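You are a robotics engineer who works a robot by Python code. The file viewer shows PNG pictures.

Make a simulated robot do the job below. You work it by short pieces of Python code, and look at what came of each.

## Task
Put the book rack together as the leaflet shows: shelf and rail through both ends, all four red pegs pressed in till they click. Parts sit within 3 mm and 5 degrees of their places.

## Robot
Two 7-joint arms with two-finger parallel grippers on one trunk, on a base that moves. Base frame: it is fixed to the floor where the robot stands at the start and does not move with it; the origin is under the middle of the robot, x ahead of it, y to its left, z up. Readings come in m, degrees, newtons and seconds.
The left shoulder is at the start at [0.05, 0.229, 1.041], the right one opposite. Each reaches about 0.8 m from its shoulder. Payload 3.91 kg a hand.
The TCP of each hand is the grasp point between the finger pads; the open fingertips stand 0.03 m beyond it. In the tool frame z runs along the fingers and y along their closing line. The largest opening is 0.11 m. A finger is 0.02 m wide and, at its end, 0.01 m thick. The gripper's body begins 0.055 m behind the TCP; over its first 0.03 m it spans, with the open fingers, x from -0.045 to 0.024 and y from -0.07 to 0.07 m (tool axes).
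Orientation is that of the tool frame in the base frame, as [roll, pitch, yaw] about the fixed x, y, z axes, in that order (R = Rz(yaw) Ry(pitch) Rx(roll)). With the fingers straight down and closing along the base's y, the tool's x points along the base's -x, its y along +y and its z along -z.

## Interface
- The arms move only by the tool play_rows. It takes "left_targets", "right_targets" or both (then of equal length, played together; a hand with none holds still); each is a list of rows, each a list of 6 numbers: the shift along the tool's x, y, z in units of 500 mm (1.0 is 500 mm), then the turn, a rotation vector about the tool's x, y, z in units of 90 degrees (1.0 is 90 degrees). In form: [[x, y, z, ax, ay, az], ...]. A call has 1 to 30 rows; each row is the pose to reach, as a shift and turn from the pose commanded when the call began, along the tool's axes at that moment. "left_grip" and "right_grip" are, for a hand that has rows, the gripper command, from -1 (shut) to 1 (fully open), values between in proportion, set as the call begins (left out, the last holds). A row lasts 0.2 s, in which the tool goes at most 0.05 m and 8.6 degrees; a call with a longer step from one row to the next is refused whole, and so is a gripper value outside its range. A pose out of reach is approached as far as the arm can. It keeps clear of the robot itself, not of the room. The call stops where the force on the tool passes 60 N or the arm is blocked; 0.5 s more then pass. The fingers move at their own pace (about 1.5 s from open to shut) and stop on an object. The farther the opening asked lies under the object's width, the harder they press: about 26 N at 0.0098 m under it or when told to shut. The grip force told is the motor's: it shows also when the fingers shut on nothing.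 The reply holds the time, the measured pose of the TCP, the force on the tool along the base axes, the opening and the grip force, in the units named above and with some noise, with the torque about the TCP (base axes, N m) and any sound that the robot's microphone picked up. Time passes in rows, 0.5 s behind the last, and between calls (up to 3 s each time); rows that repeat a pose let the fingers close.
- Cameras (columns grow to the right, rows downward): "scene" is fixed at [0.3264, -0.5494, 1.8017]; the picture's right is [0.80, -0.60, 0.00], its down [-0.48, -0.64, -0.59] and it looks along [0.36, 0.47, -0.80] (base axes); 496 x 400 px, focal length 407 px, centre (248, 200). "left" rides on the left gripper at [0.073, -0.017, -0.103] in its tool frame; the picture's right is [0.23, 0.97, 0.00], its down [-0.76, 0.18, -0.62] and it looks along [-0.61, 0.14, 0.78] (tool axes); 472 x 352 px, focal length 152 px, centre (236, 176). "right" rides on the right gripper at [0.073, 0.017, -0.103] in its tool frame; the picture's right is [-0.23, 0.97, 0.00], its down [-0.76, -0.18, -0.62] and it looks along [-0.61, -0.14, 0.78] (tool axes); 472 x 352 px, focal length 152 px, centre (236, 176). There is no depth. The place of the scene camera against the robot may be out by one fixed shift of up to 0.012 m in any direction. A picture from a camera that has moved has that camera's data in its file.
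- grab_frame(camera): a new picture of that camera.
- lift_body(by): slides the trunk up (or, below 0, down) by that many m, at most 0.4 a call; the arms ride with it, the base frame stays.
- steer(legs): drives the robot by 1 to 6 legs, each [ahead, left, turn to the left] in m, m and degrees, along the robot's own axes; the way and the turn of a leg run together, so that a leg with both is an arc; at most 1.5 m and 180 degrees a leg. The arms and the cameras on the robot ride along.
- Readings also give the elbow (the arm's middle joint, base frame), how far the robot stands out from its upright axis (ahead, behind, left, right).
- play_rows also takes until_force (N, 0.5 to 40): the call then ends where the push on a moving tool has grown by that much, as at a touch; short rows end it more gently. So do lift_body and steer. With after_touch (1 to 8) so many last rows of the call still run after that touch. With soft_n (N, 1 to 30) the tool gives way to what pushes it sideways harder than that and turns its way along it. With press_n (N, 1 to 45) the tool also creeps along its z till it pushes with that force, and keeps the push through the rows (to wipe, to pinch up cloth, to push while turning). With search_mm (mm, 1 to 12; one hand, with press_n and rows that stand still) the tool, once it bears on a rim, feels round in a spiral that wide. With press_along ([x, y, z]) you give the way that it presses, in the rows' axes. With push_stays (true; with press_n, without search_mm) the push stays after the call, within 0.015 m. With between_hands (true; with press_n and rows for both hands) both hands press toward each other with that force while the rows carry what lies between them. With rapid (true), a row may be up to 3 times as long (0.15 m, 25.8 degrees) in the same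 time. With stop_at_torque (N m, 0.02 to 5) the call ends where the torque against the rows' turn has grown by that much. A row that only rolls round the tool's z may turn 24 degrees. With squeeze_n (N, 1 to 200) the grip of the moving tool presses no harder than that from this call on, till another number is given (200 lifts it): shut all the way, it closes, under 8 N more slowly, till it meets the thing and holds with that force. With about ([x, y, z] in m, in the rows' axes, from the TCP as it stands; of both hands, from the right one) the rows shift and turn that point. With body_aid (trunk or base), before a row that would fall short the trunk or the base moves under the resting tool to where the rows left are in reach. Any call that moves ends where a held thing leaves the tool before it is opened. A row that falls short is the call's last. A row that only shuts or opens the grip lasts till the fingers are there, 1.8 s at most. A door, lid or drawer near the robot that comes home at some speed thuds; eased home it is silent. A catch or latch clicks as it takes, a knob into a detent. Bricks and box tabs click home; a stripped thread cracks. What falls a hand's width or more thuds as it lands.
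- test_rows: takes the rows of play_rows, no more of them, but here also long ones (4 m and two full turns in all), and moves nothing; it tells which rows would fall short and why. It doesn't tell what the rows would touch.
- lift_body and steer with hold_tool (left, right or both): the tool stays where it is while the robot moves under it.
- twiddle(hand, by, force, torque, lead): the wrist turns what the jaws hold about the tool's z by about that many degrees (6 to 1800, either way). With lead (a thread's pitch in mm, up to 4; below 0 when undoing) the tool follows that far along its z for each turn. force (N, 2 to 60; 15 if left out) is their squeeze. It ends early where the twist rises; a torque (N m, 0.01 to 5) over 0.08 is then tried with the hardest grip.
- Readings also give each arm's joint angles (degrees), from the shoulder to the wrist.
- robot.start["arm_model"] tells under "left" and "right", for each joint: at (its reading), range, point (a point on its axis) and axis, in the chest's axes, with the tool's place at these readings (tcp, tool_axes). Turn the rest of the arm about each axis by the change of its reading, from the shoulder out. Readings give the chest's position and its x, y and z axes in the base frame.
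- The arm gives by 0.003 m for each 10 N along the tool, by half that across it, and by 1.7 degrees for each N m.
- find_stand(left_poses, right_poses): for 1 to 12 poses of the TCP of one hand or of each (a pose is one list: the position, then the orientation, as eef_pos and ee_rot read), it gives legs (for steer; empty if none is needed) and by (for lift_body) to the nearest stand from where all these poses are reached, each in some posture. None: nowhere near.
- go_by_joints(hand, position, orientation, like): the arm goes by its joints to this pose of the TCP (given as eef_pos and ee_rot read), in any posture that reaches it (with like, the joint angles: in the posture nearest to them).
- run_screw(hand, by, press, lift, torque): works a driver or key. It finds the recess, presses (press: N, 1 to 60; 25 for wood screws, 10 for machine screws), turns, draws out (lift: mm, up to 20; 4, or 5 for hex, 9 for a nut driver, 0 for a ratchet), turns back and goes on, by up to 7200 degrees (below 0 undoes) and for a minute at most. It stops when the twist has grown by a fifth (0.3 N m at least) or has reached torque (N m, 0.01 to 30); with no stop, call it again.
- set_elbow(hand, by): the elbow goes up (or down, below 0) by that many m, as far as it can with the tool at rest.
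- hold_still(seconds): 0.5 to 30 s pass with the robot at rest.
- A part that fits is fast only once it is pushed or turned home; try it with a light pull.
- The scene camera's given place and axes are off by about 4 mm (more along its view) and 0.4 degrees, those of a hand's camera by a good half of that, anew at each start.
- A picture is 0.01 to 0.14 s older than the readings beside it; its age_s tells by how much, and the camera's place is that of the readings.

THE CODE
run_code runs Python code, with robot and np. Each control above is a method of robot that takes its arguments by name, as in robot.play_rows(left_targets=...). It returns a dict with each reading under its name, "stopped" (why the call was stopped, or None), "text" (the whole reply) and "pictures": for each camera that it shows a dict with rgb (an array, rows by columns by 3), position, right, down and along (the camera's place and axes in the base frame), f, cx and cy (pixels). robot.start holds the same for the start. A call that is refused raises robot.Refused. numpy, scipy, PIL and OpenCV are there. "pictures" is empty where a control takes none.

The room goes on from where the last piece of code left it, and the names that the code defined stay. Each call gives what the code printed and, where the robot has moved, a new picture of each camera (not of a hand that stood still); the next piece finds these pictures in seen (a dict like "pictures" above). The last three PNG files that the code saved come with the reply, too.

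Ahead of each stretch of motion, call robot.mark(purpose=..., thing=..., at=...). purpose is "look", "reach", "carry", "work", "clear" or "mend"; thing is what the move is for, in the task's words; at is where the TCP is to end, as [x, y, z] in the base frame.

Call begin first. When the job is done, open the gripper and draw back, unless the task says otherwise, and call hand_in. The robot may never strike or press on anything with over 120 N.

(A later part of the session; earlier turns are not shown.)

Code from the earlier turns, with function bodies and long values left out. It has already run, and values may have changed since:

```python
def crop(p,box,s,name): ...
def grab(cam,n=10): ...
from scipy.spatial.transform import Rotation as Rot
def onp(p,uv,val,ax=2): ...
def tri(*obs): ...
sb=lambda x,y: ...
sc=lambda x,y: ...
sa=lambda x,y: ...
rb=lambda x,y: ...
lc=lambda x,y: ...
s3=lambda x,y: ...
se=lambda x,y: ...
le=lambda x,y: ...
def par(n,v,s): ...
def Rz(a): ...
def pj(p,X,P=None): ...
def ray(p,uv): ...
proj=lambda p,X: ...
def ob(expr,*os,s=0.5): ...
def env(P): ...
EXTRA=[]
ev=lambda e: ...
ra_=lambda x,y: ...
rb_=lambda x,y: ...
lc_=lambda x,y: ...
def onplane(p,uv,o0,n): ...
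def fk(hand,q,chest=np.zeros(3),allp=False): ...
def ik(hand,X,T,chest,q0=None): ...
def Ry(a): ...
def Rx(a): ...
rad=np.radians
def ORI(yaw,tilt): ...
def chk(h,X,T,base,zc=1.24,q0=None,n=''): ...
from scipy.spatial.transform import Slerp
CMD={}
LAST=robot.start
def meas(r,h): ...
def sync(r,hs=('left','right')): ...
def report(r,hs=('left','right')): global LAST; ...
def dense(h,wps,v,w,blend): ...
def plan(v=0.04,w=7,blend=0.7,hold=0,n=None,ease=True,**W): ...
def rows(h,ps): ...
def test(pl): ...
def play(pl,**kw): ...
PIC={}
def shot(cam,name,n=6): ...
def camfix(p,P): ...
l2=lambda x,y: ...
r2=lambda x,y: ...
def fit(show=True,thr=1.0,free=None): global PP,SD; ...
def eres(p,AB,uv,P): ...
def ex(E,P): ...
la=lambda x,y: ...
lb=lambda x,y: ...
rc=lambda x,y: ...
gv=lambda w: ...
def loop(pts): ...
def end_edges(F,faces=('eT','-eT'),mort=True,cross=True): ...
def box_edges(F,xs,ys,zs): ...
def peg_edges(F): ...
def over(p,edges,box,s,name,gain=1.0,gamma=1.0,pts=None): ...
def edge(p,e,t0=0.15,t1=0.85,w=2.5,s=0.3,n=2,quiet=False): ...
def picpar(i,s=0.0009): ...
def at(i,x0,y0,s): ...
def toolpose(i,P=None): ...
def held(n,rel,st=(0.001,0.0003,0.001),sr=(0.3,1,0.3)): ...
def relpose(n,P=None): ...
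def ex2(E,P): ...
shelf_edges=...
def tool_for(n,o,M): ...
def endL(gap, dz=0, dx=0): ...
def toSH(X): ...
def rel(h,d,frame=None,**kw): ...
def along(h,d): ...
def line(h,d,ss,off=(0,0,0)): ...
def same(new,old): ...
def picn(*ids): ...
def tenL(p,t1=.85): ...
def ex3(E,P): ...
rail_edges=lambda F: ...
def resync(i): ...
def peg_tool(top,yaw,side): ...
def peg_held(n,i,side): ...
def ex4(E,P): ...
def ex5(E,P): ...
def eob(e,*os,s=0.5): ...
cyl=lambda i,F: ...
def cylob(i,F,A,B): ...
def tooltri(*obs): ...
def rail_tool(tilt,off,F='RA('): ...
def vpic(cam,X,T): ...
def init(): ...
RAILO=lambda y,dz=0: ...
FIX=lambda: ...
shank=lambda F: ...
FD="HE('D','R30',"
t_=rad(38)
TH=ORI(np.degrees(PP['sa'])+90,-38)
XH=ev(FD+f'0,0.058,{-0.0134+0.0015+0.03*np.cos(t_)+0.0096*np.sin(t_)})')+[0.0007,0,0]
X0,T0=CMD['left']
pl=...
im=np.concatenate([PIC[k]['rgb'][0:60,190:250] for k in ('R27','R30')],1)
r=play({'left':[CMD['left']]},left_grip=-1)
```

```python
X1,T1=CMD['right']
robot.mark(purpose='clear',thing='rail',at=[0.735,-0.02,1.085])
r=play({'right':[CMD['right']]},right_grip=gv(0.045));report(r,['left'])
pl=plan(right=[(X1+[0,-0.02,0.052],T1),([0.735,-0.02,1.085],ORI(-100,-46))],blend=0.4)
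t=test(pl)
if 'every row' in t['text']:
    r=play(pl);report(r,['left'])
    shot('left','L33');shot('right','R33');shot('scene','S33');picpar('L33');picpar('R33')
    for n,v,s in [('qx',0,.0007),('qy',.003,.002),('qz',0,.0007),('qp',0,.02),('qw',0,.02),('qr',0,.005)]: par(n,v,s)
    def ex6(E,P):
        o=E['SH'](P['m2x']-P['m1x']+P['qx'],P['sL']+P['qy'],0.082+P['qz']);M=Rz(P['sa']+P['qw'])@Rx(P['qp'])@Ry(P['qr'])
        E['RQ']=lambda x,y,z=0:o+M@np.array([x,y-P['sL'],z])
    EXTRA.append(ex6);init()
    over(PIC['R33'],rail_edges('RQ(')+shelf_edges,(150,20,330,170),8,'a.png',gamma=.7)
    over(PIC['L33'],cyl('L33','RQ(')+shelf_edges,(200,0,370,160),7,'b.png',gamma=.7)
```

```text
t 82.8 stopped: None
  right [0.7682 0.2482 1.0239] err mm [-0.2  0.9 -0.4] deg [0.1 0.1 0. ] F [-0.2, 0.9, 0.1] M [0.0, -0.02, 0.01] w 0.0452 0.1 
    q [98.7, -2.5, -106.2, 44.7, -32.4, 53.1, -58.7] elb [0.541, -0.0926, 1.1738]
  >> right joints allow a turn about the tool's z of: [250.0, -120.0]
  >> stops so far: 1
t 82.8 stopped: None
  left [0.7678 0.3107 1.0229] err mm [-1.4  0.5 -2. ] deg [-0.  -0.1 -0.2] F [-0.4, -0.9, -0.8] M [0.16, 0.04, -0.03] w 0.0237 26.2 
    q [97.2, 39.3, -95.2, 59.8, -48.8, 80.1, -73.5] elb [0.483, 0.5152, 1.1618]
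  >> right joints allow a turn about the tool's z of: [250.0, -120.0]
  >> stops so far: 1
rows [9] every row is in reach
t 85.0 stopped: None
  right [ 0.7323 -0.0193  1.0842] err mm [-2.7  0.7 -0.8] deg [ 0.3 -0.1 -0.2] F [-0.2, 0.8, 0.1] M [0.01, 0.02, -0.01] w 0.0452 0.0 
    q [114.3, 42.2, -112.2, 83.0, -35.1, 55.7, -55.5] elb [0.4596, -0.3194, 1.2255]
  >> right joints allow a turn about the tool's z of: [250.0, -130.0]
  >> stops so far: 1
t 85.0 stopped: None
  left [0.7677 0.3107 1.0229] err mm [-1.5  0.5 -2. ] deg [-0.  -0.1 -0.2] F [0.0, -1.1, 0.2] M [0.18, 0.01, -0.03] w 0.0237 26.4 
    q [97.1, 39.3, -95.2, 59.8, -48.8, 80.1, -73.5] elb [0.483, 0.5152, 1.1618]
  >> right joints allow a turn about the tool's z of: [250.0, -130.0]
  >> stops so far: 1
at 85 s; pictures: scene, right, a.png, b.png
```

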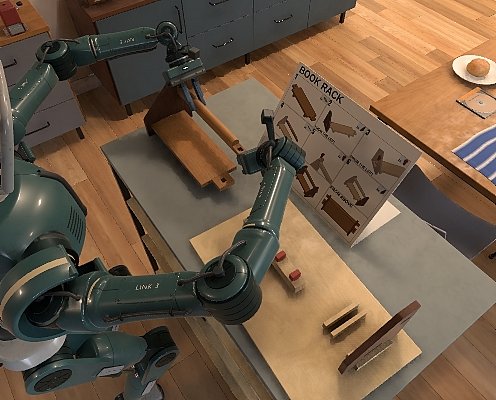

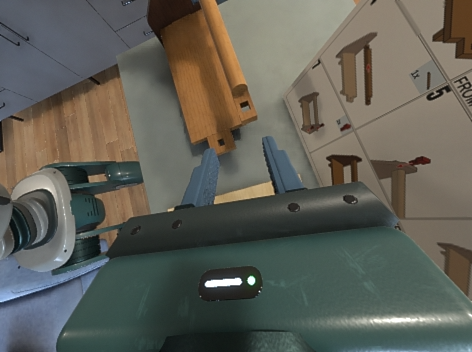

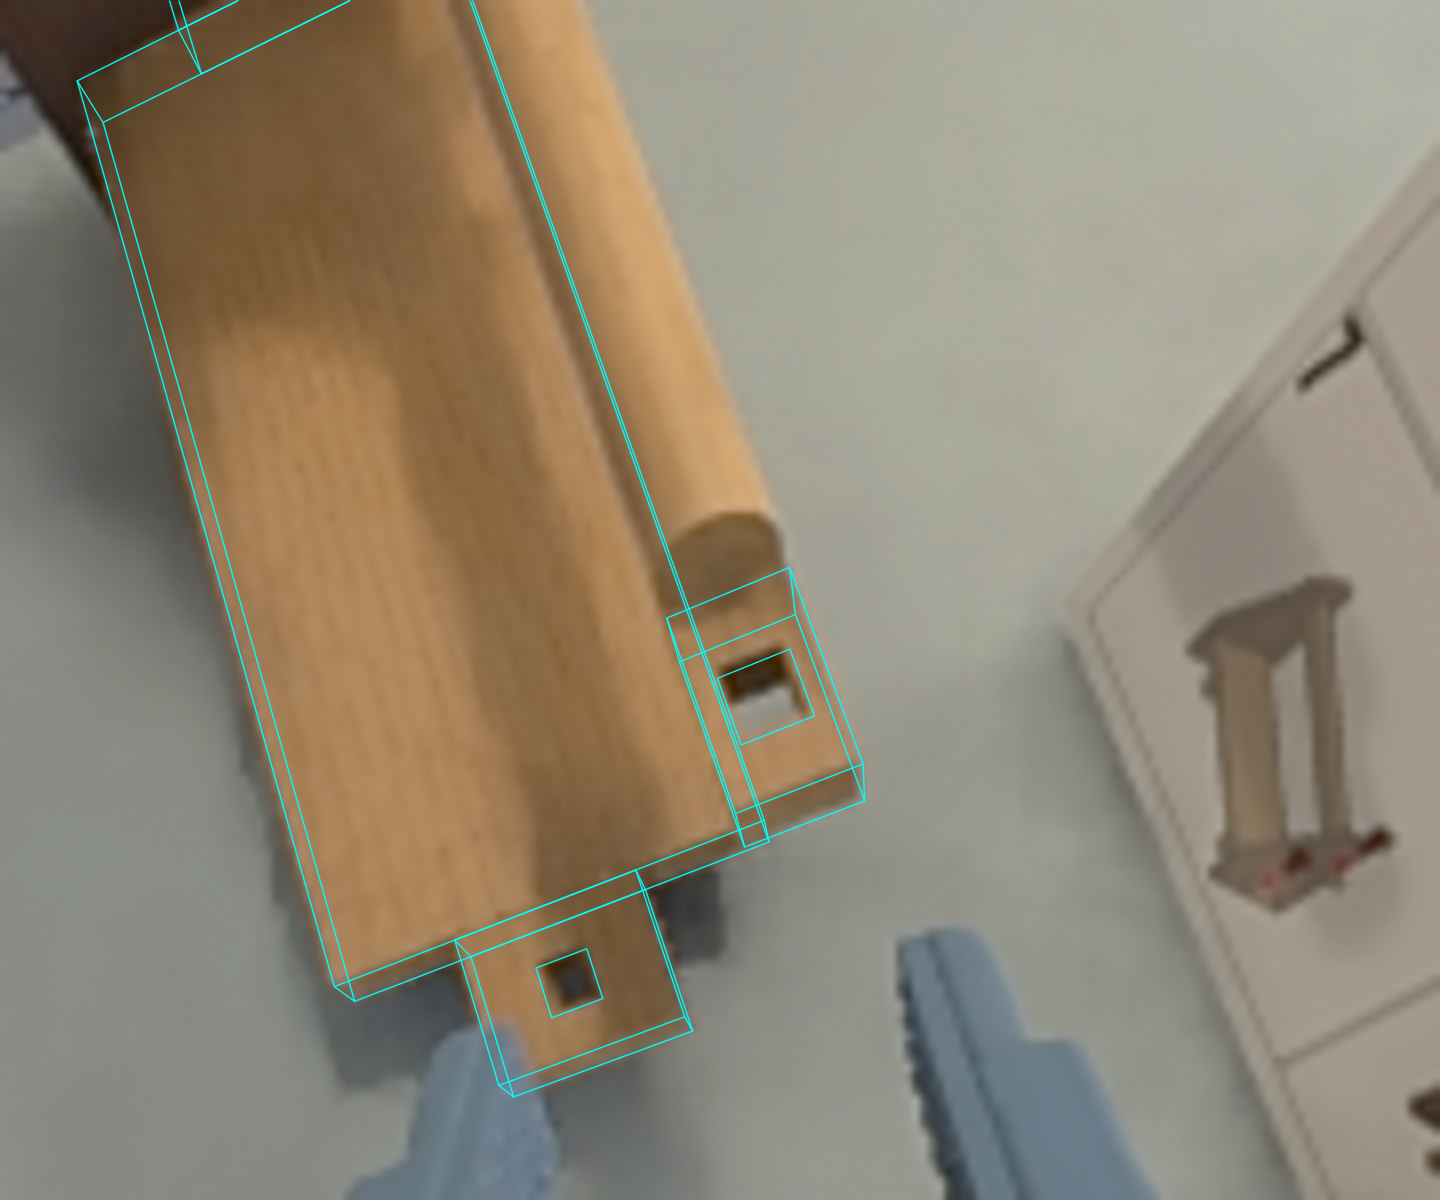

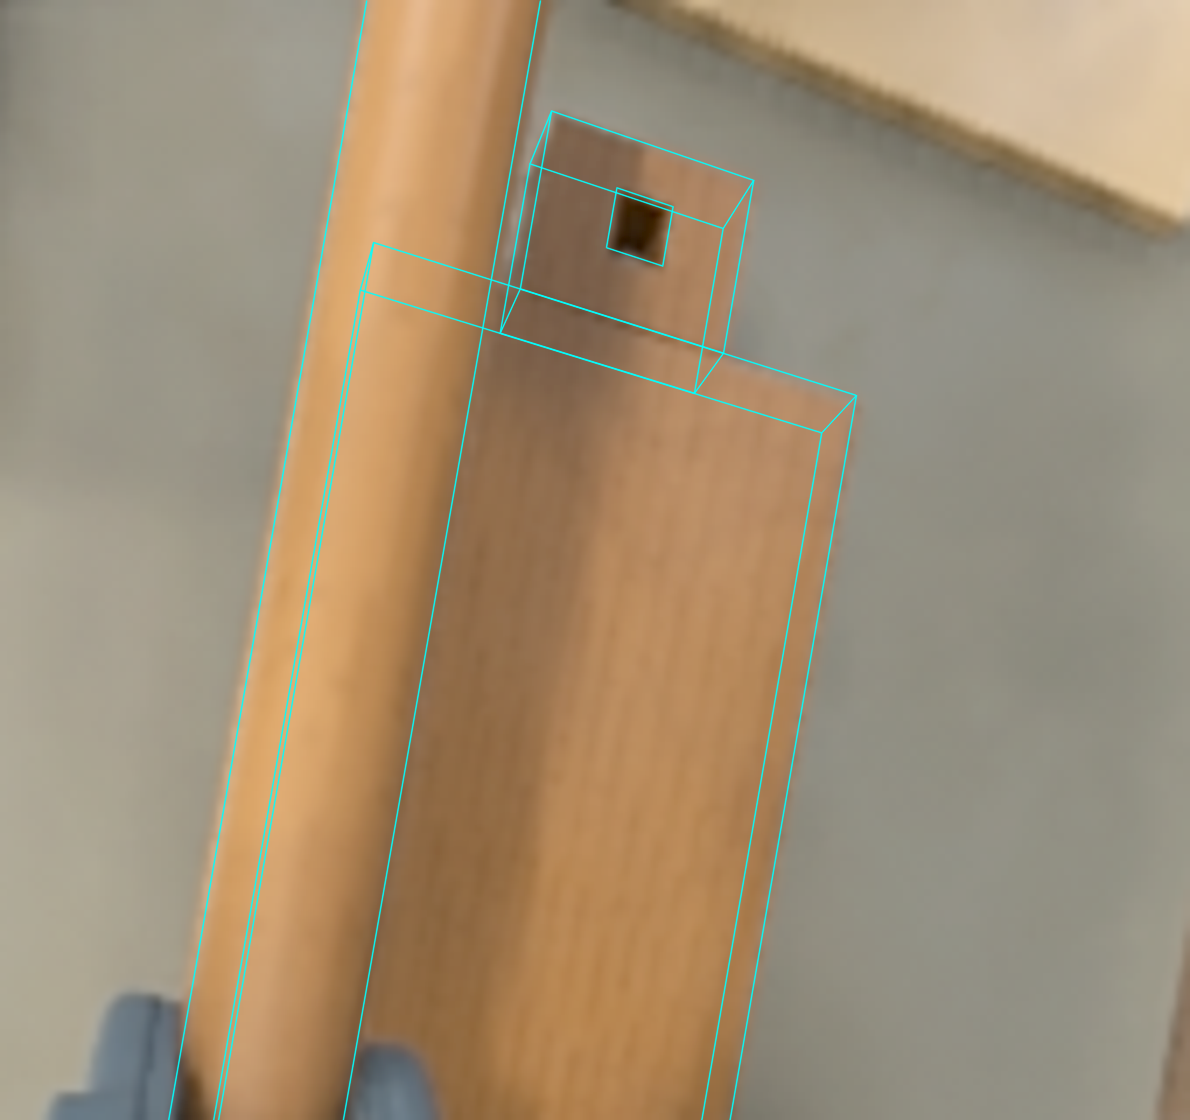

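```python
CMD['right']=(CMD['right'][0]+[-0.0015,0.0005,-0.0005],CMD['right'][1])
G2=ev('EN(2,0.012,0,0.120)');TG2=ORI(np.degrees(PP['ea'])-180,-35)
pl=plan(right=[([0.66,-0.36,1.13],ORI(-165,-36)),(G2-TG2[:,2]*0.105+[0,0.008,0],TG2),(G2-TG2[:,2]*0.06,TG2)],blend=0.5,w=7.5)
t=test({'right':pl['right']+[(G2,TG2),(G2+[0,0,0.09],TG2)]})
if 'every row' in t['text']:
    robot.mark(purpose='reach',thing='second end',at=list(G2))
    r=play(pl);report(r,['left'])
    shot('left','L34');shot('right','R34');shot('scene','S34',16);same('L34','L33');picpar('R34');init()
    over(PIC['R34'],end_edges('EN(2,'),(130,0,330,200),6,'a.png',gamma=.7)
    over(PIC['S34'],rail_edges('RQ(')+shelf_edges,(195,130,265,195),16,'b.png',gamma=.7)
```

```text
rows [17] every row is in reach
t 88.4 stopped: None
  right [ 0.6721 -0.4867  1.0553] err mm [ 0.9 -1.  -1.5] deg [0.  0.4 0. ] F [0.1, 0.0, 0.6] M [0.0, 0.02, 0.0] w 0.0452 0.0 
    q [130.7, 85.6, -119.2, 81.3, -88.6, 67.1, -0.4] elb [0.2745, -0.4355, 1.1492]
  >> right joints allow a turn about the tool's z of: [170.0, -170.0]
  >> stops so far: 1
t 88.4 stopped: None
  left [0.7678 0.3108 1.0228] err mm [-1.4  0.6 -2.1] deg [ 0.  -0.  -0.2] F [0.0, -0.1, 0.2] M [0.09, -0.03, 0.03] w 0.0237 26.4 
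    q [97.2, 39.3, -95.2, 59.9, -48.8, 80.1, -73.4] elb [0.483, 0.5152, 1.1618]
  >> right joints allow a turn about the tool's z of: [170.0, -170.0]
  >> stops so far: 1
at 88 s; pictures: scene, right, a.png, b.png
```

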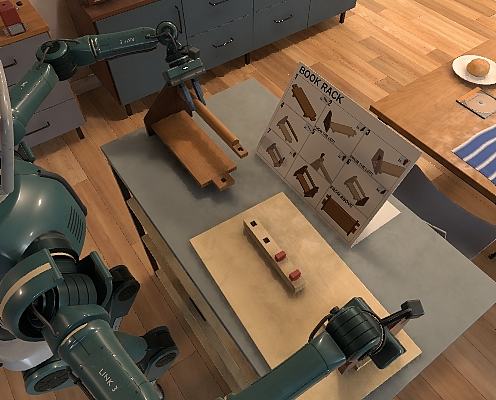

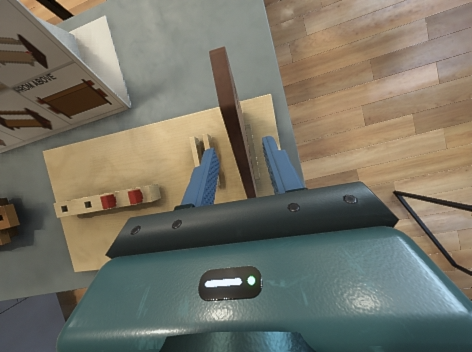

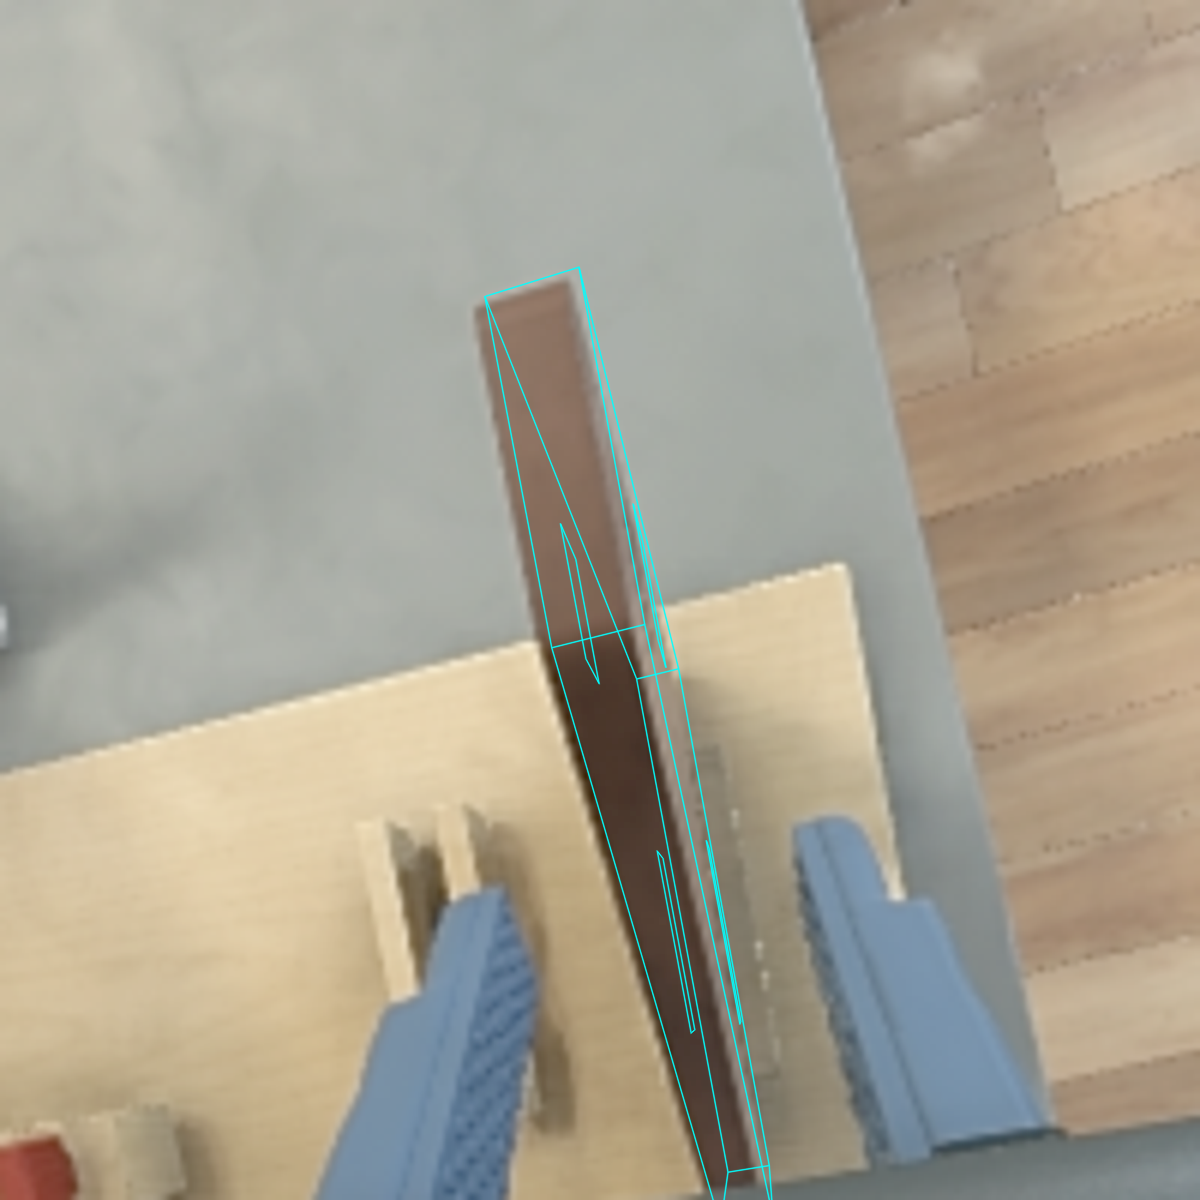

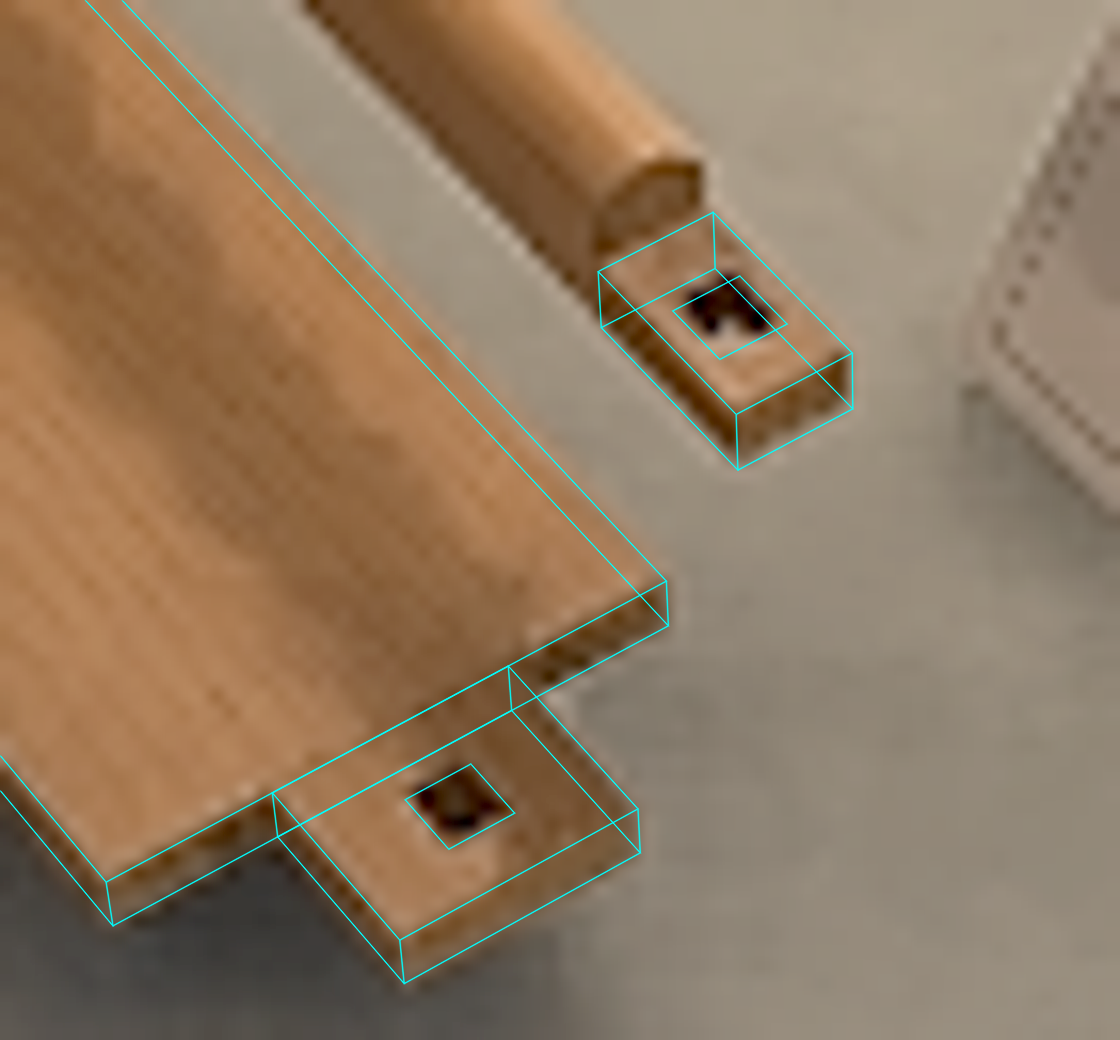

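```python
for n,s in [('nx',.001),('ny',.001),('na',.003)]: par(n,0,s)
def ex7(E,P):
    M=Rz(P['sa']+P['na']);o=E['SH'](P['nx'],P['ny'])
    E['SN']=lambda x,y,z=0:o+M@np.array([x,y,z])
EXTRA.append(ex7);init()
shelfN=[e.replace('SH(','SN(') for e in shelf_edges]
a=at('R34',130,0,6);s=at('S34',195,130,16);b=at('R33',150,20,8);c=at('L33',200,0,7)
ob('V(c5x,c5y,zt+mt)',a(846,562));ob('V(c4x,c4y,zt+mt)',(PIC['R34'],(42.5,151.5)),s=1);ob('EN(2,eW-.0007,eT,eH-.002)',a(473,309),s=.7);ob('EN(2,eW-.0007,-eT,eH-.002)',a(569,278),s=.7);ob('EN(2,eX,0,eH)',a(584,640),s=1)
ob('SN(0,-sL-hO)',s(457,804),b(570,980),c(639,225));ob('RQ(0,-sL-hO)',s(726,313),b(762,693));ob('SN(-sW,-sL)',b(329,985),c(858,398),s(104,880))
fr_=picn('R33','R34','L33')+['nx','ny','na','qx','qy','qz','qp','qw','qr'];fit(show=False,thr=2,free=fr_)
holeR=lambda F:box_edges(F,('-hW','hW'),('-sL-hO-hW','-sL-hO+hW'),('0',))
for it in range(2):
    q=it==0;p=PIC['R34']
    edge(p,'(EN(2,eX,eT,eH),EN(2,eW,eT,eH))',quiet=q);edge(p,'(EN(2,-eW,eT,eH0),EN(2,eX,eT,eH))',n=3,quiet=q);edge(p,'(EN(2,-eW,-eT,eH0),EN(2,eX,-eT,eH))',n=3,quiet=q)
    for i in (3,4):
        for k in (1,3): edge(p,peg_edges(f'PG({i},')[k],quiet=q,s=.5)
    for p in (PIC['R33'],PIC['L34'],PIC['S34']):
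        edge(p,'(SN(-sW,sL),SN(-sW,-sL))',.35 if p['cam']=='L' else .1,.95,n=3,quiet=q,w=1.8);edge(p,'(SN(-tW,-sL),SN(-tW,-sL-tL))',.1,.6,quiet=q,w=1.8)
    p=PIC['L34'];edge(p,'(SN(-tW,-sL-tL),SN(tW,-sL-tL))',quiet=q);edge(p,'(SN(-sW,-sL),SN(-tW,-sL))',quiet=q);edge(p,cyl('L34','RQ(')[0],.03,.6,n=3,quiet=q)
    p=PIC['R33'];edge(p,'(RQ(rW,-sL),RQ(rW,-sL-tL))',quiet=q);edge(p,'(RQ(-rW,-sL-tL),RQ(rW,-sL-tL))',quiet=q,w=1.8);edge(p,'(RQ(-rW,-sL-tL,-rT),RQ(rW,-sL-tL,-rT))',.35,.9,quiet=q,w=1.8)
    p=PIC['S34'];edge(p,'(RQ(-rW,-sL-tL,-rT),RQ(-rW,0,-rT))',.02,.55,n=3,quiet=q,w=1.5);edge(p,'(RQ(-rW,-sL-tL,-rT),RQ(rW,-sL-tL,-rT))',quiet=q,w=1.5)
    fit(show=fr_ if it else False,thr=2,free=fr_)
FS=Rz(PP['sa']+PP['na'])
def toSN(X): return ((X-ev('SN(0,0,0)'))@FS*1000).round(1)
print('rail tip top',toSN(ev('RQ(0,-sL-tL)')),'left',toSN(ev('RQ(0,sL)')),'wanted',(PP['m2x']-PP['m1x'])*1000,(PP['m2z']-PP['m1z']+.0006)*1000)
```

```text
rms 0.366636684195713 0.25491788483348027
rms 0.36729476666345556 0.26261675926883726
R34 (EN(2,eX,eT,eH),EN(2,eW,eT,eH)) [(0.0, 88), (-0.1, 82)]
R34 (EN(2,-eW,eT,eH0),EN(2,eX,eT,eH)) [(0.1, 120), (0.1, 129), (0.0, 143)]
R34 (EN(2,-eW,-eT,eH0),EN(2,eX,-eT,eH)) [(-0.1, 84), (-0.1, 80), (-0.1, 89)]
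R34 (PG(3,pL,-pW,0),PG(3,pL,pW,0)) [(0.4, 113)]
R34 (PG(3,-pL,pW,0),PG(3,-pL,-pW,0)) [(0.8, 72)]
R34 (PG(4,pL,-pW,0),PG(4,pL,pW,0)) [(0.5, 90)]
R34 (PG(4,-pL,pW,0),PG(4,-pL,-pW,0)) [(0.7, 78)]
R33 (SN(-sW,sL),SN(-sW,-sL)) [(0.0, 15), (0.0, 49), (0.0, 54)]
R33 (SN(-tW,-sL),SN(-tW,-sL-tL)) [(-0.2, 76), (-0.2, 74)]
L33 (SN(-sW,sL),SN(-sW,-sL)) [(-0.2, 17), (0.1, 21), (0.3, 19)]
L33 (SN(-tW,-sL),SN(-tW,-sL-tL)) [(0.0, 17), (0.2, 19)]
S34 (SN(-sW,sL),SN(-sW,-sL)) [(1.4, 48), (-0.1, 92), (0.0, 113)]
S34 (SN(-tW,-sL),SN(-tW,-sL-tL)) [(-0.1, 116)]
L33 (SN(-tW,-sL-tL),SN(tW,-sL-tL)) [(0.1, 18), (0.3, 48)]
L33 (SN(-sW,-sL),SN(-tW,-sL)) [(-0.5, 18), (-0.4, 18)]
L33 CY('L34',RQ(0,-sL,rZ),RQ(0,sL,rZ),1) [(0.1, 40), (0.1, 40)]
R33 (RQ(rW,-sL),RQ(rW,-sL-tL)) [(0.2, 49), (0.1, 38)]
R33 (RQ(-rW,-sL-tL),RQ(rW,-sL-tL)) [(0.1, 54), (0.1, 60)]
R33 (RQ(-rW,-sL-tL,-rT),RQ(rW,-sL-tL,-rT)) [(-0.1, 51), (-0.1, 57)]
S34 (RQ(-rW,-sL-tL,-rT),RQ(-rW,0,-rT)) [(0.2, 153), (0.1, 156), (0.1, 148)]
S34 (RQ(-rW,-sL-tL,-rT),RQ(rW,-sL-tL,-rT)) [(0.0, 99)]
L33_t0=-0.0006±0.0005; L33_r0=0.0005±0.0015; L33_t1=-0.0006±0.0008; L33_r1=-0.0000±0.0016; L33_t2=-0.0008±0.0007; L33_r2=0.0014±0.0016; R33_t0=0.0002±0.0006; R33_r0=0.0000±0.0016; R33_t1=-0.0002±0.0006; R33_r1=0.0004±0.0016; R33_t2=0.0006±0.0008; R33_r2=-0.0001±0.0015; qx=0.0006±0.0006; qy=0.0033±0.0010; qz=0.0000±0.0007; qp=-0.0039±0.0048; qw=-0.0029±0.0029; qr=0.0001±0.0050; R34_t0=-0.0004±0.0005; R34_r0=-0.0005±0.0014; R34_t1=-0.0016±0.0003; R34_r1=0.0009±0.0016; R34_t2=-0.0008±0.0006; R34_r2=-0.0012±0.0013; nx=-0.0006±0.0004; ny=0.0008±0.0006; na=0.0013±0.0019
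  eres S34 (SN(-sW,sL),SN(-sW,-sL)) [ 1.4 -0.1  0. ]
rms 0.36723071250311184 0.2635297753896072
rail tip top [  61.9 -188.4   83.4] left [ 63.3 152.5  82. ] wanted 61.939190505201026 82.18705929181459
at 88 s; pictures: none, as the robot has not moved
```

```python
resync('R34')
r=play(plan(right=[(G2,TG2)],v=0.03),right_grip=gv(0.03))
r=play({'right':[CMD['right']]},right_grip=-1)
shot('right','R35');picpar('R35');init()
over(PIC['R35'],end_edges('EN(2,'),(130,0,330,200),5,'a.png',gamma=.7)
if abs(r['right_width']-0.014)<0.002:
    robot.mark(purpose='carry',thing='second end',at=[0.72,0.092,1.002])
    r=play(rel('right',[0,0,0.085],v=0.03))
    shot('right','R36');shot('scene','S36');picpar('R36');init()
    crop(np.concatenate([PIC[k]['rgb'][0:200,180:290] for k in ('R35','R36')],1),(0,0,220,200),5,'b.png')
```

```text
resync right [ 0.4 -2.7 -2.3] [ 0.    0.45 -0.02]
t 89.4 stopped: None
  right [ 0.7041 -0.4854  1.0088] err mm [-1.4  3.   1.2] deg [ 0.1 -0.3 -0. ] F [0.7, 1.2, -0.7] M [-0.05, 0.0, 0.0] w 0.0306 0.1 
    q [122.0, 80.3, -122.1, 76.1, -84.0, 55.6, -1.3] elb [0.2972, -0.429, 1.16]
  >> right joints allow a turn about the tool's z of: [170.0, -170.0]
  >> stops so far: 1
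t 90.2 stopped: None
  right [ 0.7048 -0.4868  1.0103] err mm [-0.7  1.6  2.7] deg [-0.3 -0.3 -0.1] F [0.6, -2.2, 0.4] M [-0.21, 0.0, 0.03] w 0.0139 25.8 
    q [122.1, 80.4, -122.1, 76.4, -84.8, 55.5, -1.0] elb [0.2977, -0.4306, 1.162]
  >> right joints allow a turn about the tool's z of: [170.0, -170.0]
  >> stops so far: 1
t 91.7 stopped: None
  right [ 0.7039 -0.4857  1.095 ] err mm [-1.6  2.7  2.4] deg [ 0.1 -0.2 -0.1] F [-0.8, -0.2, -1.0] M [0.04, 0.0, 0.04] w 0.0139 25.7 
    q [128.0, 77.3, -115.4, 72.1, -84.9, 68.4, -2.0] elb [0.3062, -0.425, 1.1783]
  >> right joints allow a turn about the tool's z of: [170.0, -170.0]
  >> stops so far: 1
at 92 s; pictures: scene, right, a.png, b.png
```

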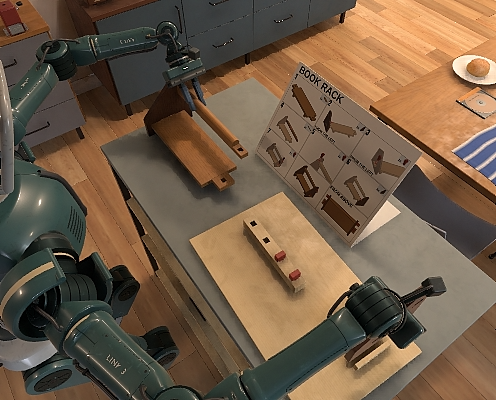

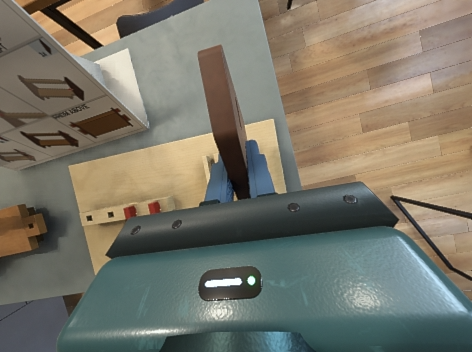

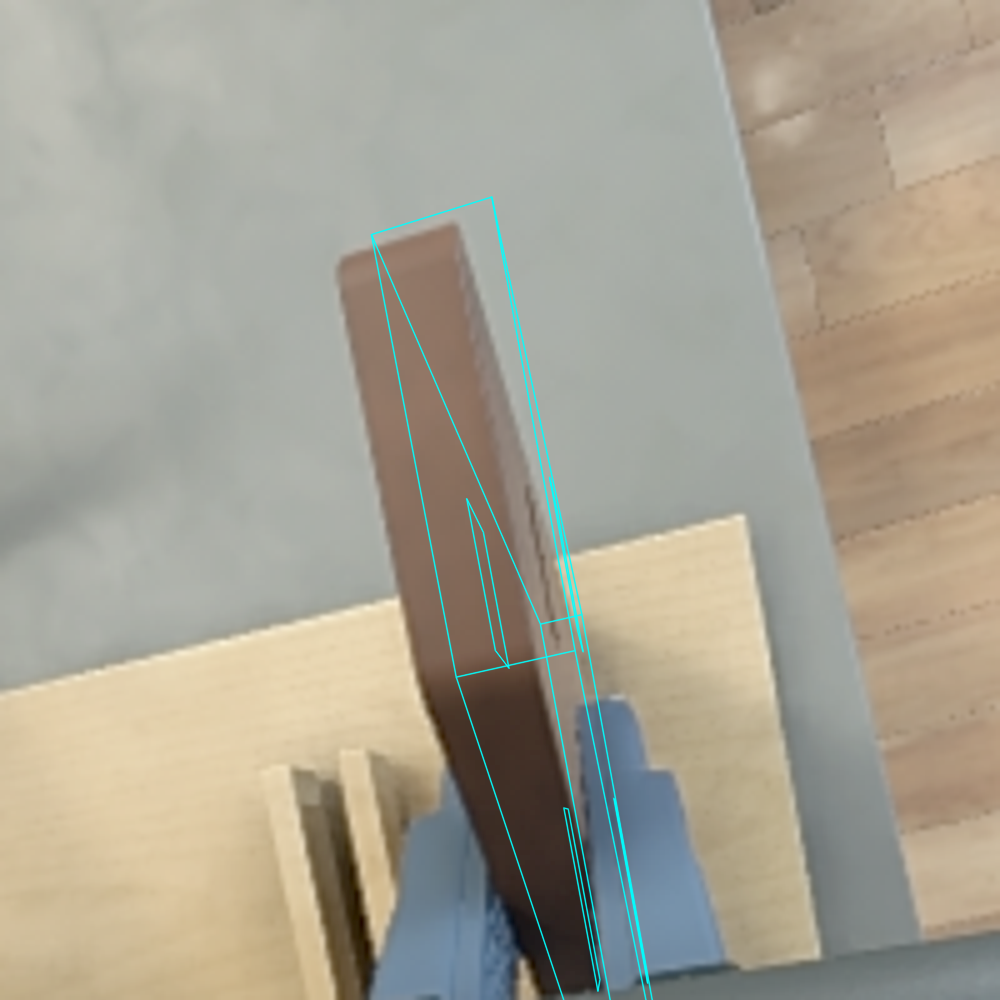

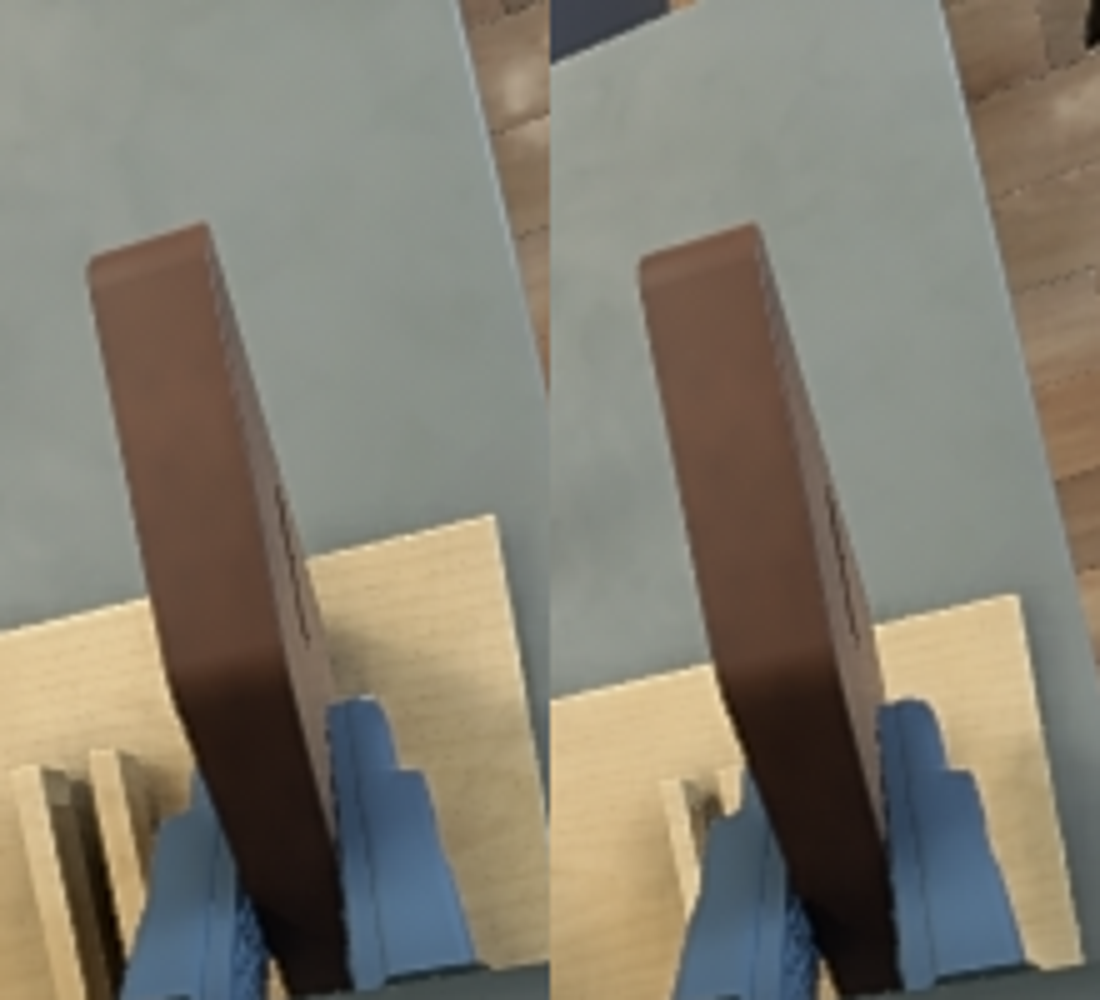

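```python
a=at('R35',130,0,5)
ob('V(c5x,c5y,zt+mt)',a(745,512));PP['R35_t0']=-.0005
par('R35_t0',-.0005,.0007);par('R35_t2',-.0008,.0007);fit(show=picn('R35'),thr=3,free=picn('R35'))
X,T=toolpose('R35');Tn=ORI(-180,-35);Me=T@Tn.T;print(np.degrees(Rot.from_matrix(Rz(PP['ea']).T@Me).as_rotvec()))
pit=Rot.from_matrix(Rz(PP['ea']).T@Me).as_rotvec()[1];Tn=Ry(pit)@Tn
d=Rz(PP['ea']).T@(ev('EN(2,0,0,0)')-X);d[1]=0;print(d)
held('E',(Tn.T@d,Tn.T),sr=(.3,.3,.3));init();fE=[f'E{a}{k}' for a in 'tr' for k in range(3)]
FE="HE('E','R35',"
ob(FE+'eW-.0007,eT,eH-.002)',a(335,260),s=.8);ob(FE+'eW-.0007,-eT,eH-.002)',a(458,219),s=.8);ob(FE+'eX,0,eH)',a(477,672),s=1.5)
fit(show=fE,thr=2,free=fE)
def endR(gap,dz=0): return tool_for('E',ev(f'SN(-m1x,-sL-{gap}-0.007,-0.006-m1z+{dz})'),FS)
CMD['right']=(0.5*(meas(LAST,'right')[0]+CMD['right'][0]+[-.0014,.003,.0012]),Slerp([0,1],Rot.from_matrix([CMD['right'][1],meas(LAST,'right')[1]]))(.8).as_matrix())
X,T=endR(0.0406+0.012,0.004);print(X)
pl=plan(right=[(X+[0,-0.06,0.07],T),(X+[0,-0.012,0.025],T),(X,T)],blend=0.5)
t=test({'right':pl['right']+[endR(0.02),endR(0)]})
if 'every row' in t['text']:
    r=play(pl);report(r,['left'])
    shot('left','L37');shot('right','R37');shot('scene','S37',16);picpar('L37');picpar('R37');init();FE="HE('E','R37',"
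    over(PIC['R37'],end_edges(FE,('eT',))+rail_edges('RQ(')+shelfN,(100,30,280,210),6,'a.png',gamma=.7)
    over(PIC['L37'],end_edges(FE)+shelfN,(200,0,370,90),8,'b.png',gamma=.6)
    over(PIC['S37'],end_edges(FE,('-eT',))+rail_edges('RQ('),(190,120,275,215),11,'c.png',gamma=.7)
```

```text
R35_t0=-0.0011±0.0006; R35_r0=-0.0011±0.0018; R35_t1=-0.0014±0.0009; R35_r1=0.0009±0.0017; R35_t2=-0.0008±0.0007; R35_r2=-0.0006±0.0018
rms 0.3684937210517661 0.2635297753896072
[-0.3927 -0.2525 -0.1173]
[-0.0101  0.     -0.1218]
Et0=-0.0007±0.0002; Er0=0.0001±0.0052; Et1=-0.0006±0.0005; Er1=0.0016±0.0052; Et2=-0.0009±0.0010; Er2=-0.0204±0.0071
  eres S34 (SN(-sW,sL),SN(-sW,-sL)) [ 1.4 -0.1  0. ]
rms 0.3795416328668094 0.2635297753896072
[0.7181 0.0389 1.0069]
rows [18] every row is in reach
t 95.4 stopped: None
  right [0.7183 0.039  1.0069] err mm [0.2 0.1 0. ] deg [-0.1 -0.1 -0.3] F [-0.6, -0.1, -1.5] M [0.02, -0.04, 0.01] w 0.0139 26.5 
    q [116.9, 21.6, -116.6, 102.9, -105.8, 64.2, 89.3] elb [0.5001, -0.2244, 1.2569]
  >> right joints allow a turn about the tool's z of: [90.0, -260.0]
  >> stops so far: 1
t 95.4 stopped: None
  left [0.7702 0.3109 1.0246] err mm [ 1.   0.7 -0.3] deg [ 0.3 -0.2 -0. ] F [0.1, 0.9, -0.9] M [0.15, -0.02, 0.0] w 0.0237 26.0 
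    q [97.2, 39.3, -95.3, 59.9, -49.0, 80.0, -73.4] elb [0.483, 0.5152, 1.1618]
  >> right joints allow a turn about the tool's z of: [90.0, -260.0]
  >> stops so far: 1
at 95 s; pictures: scene, right, a.png, b.png, c.png
```

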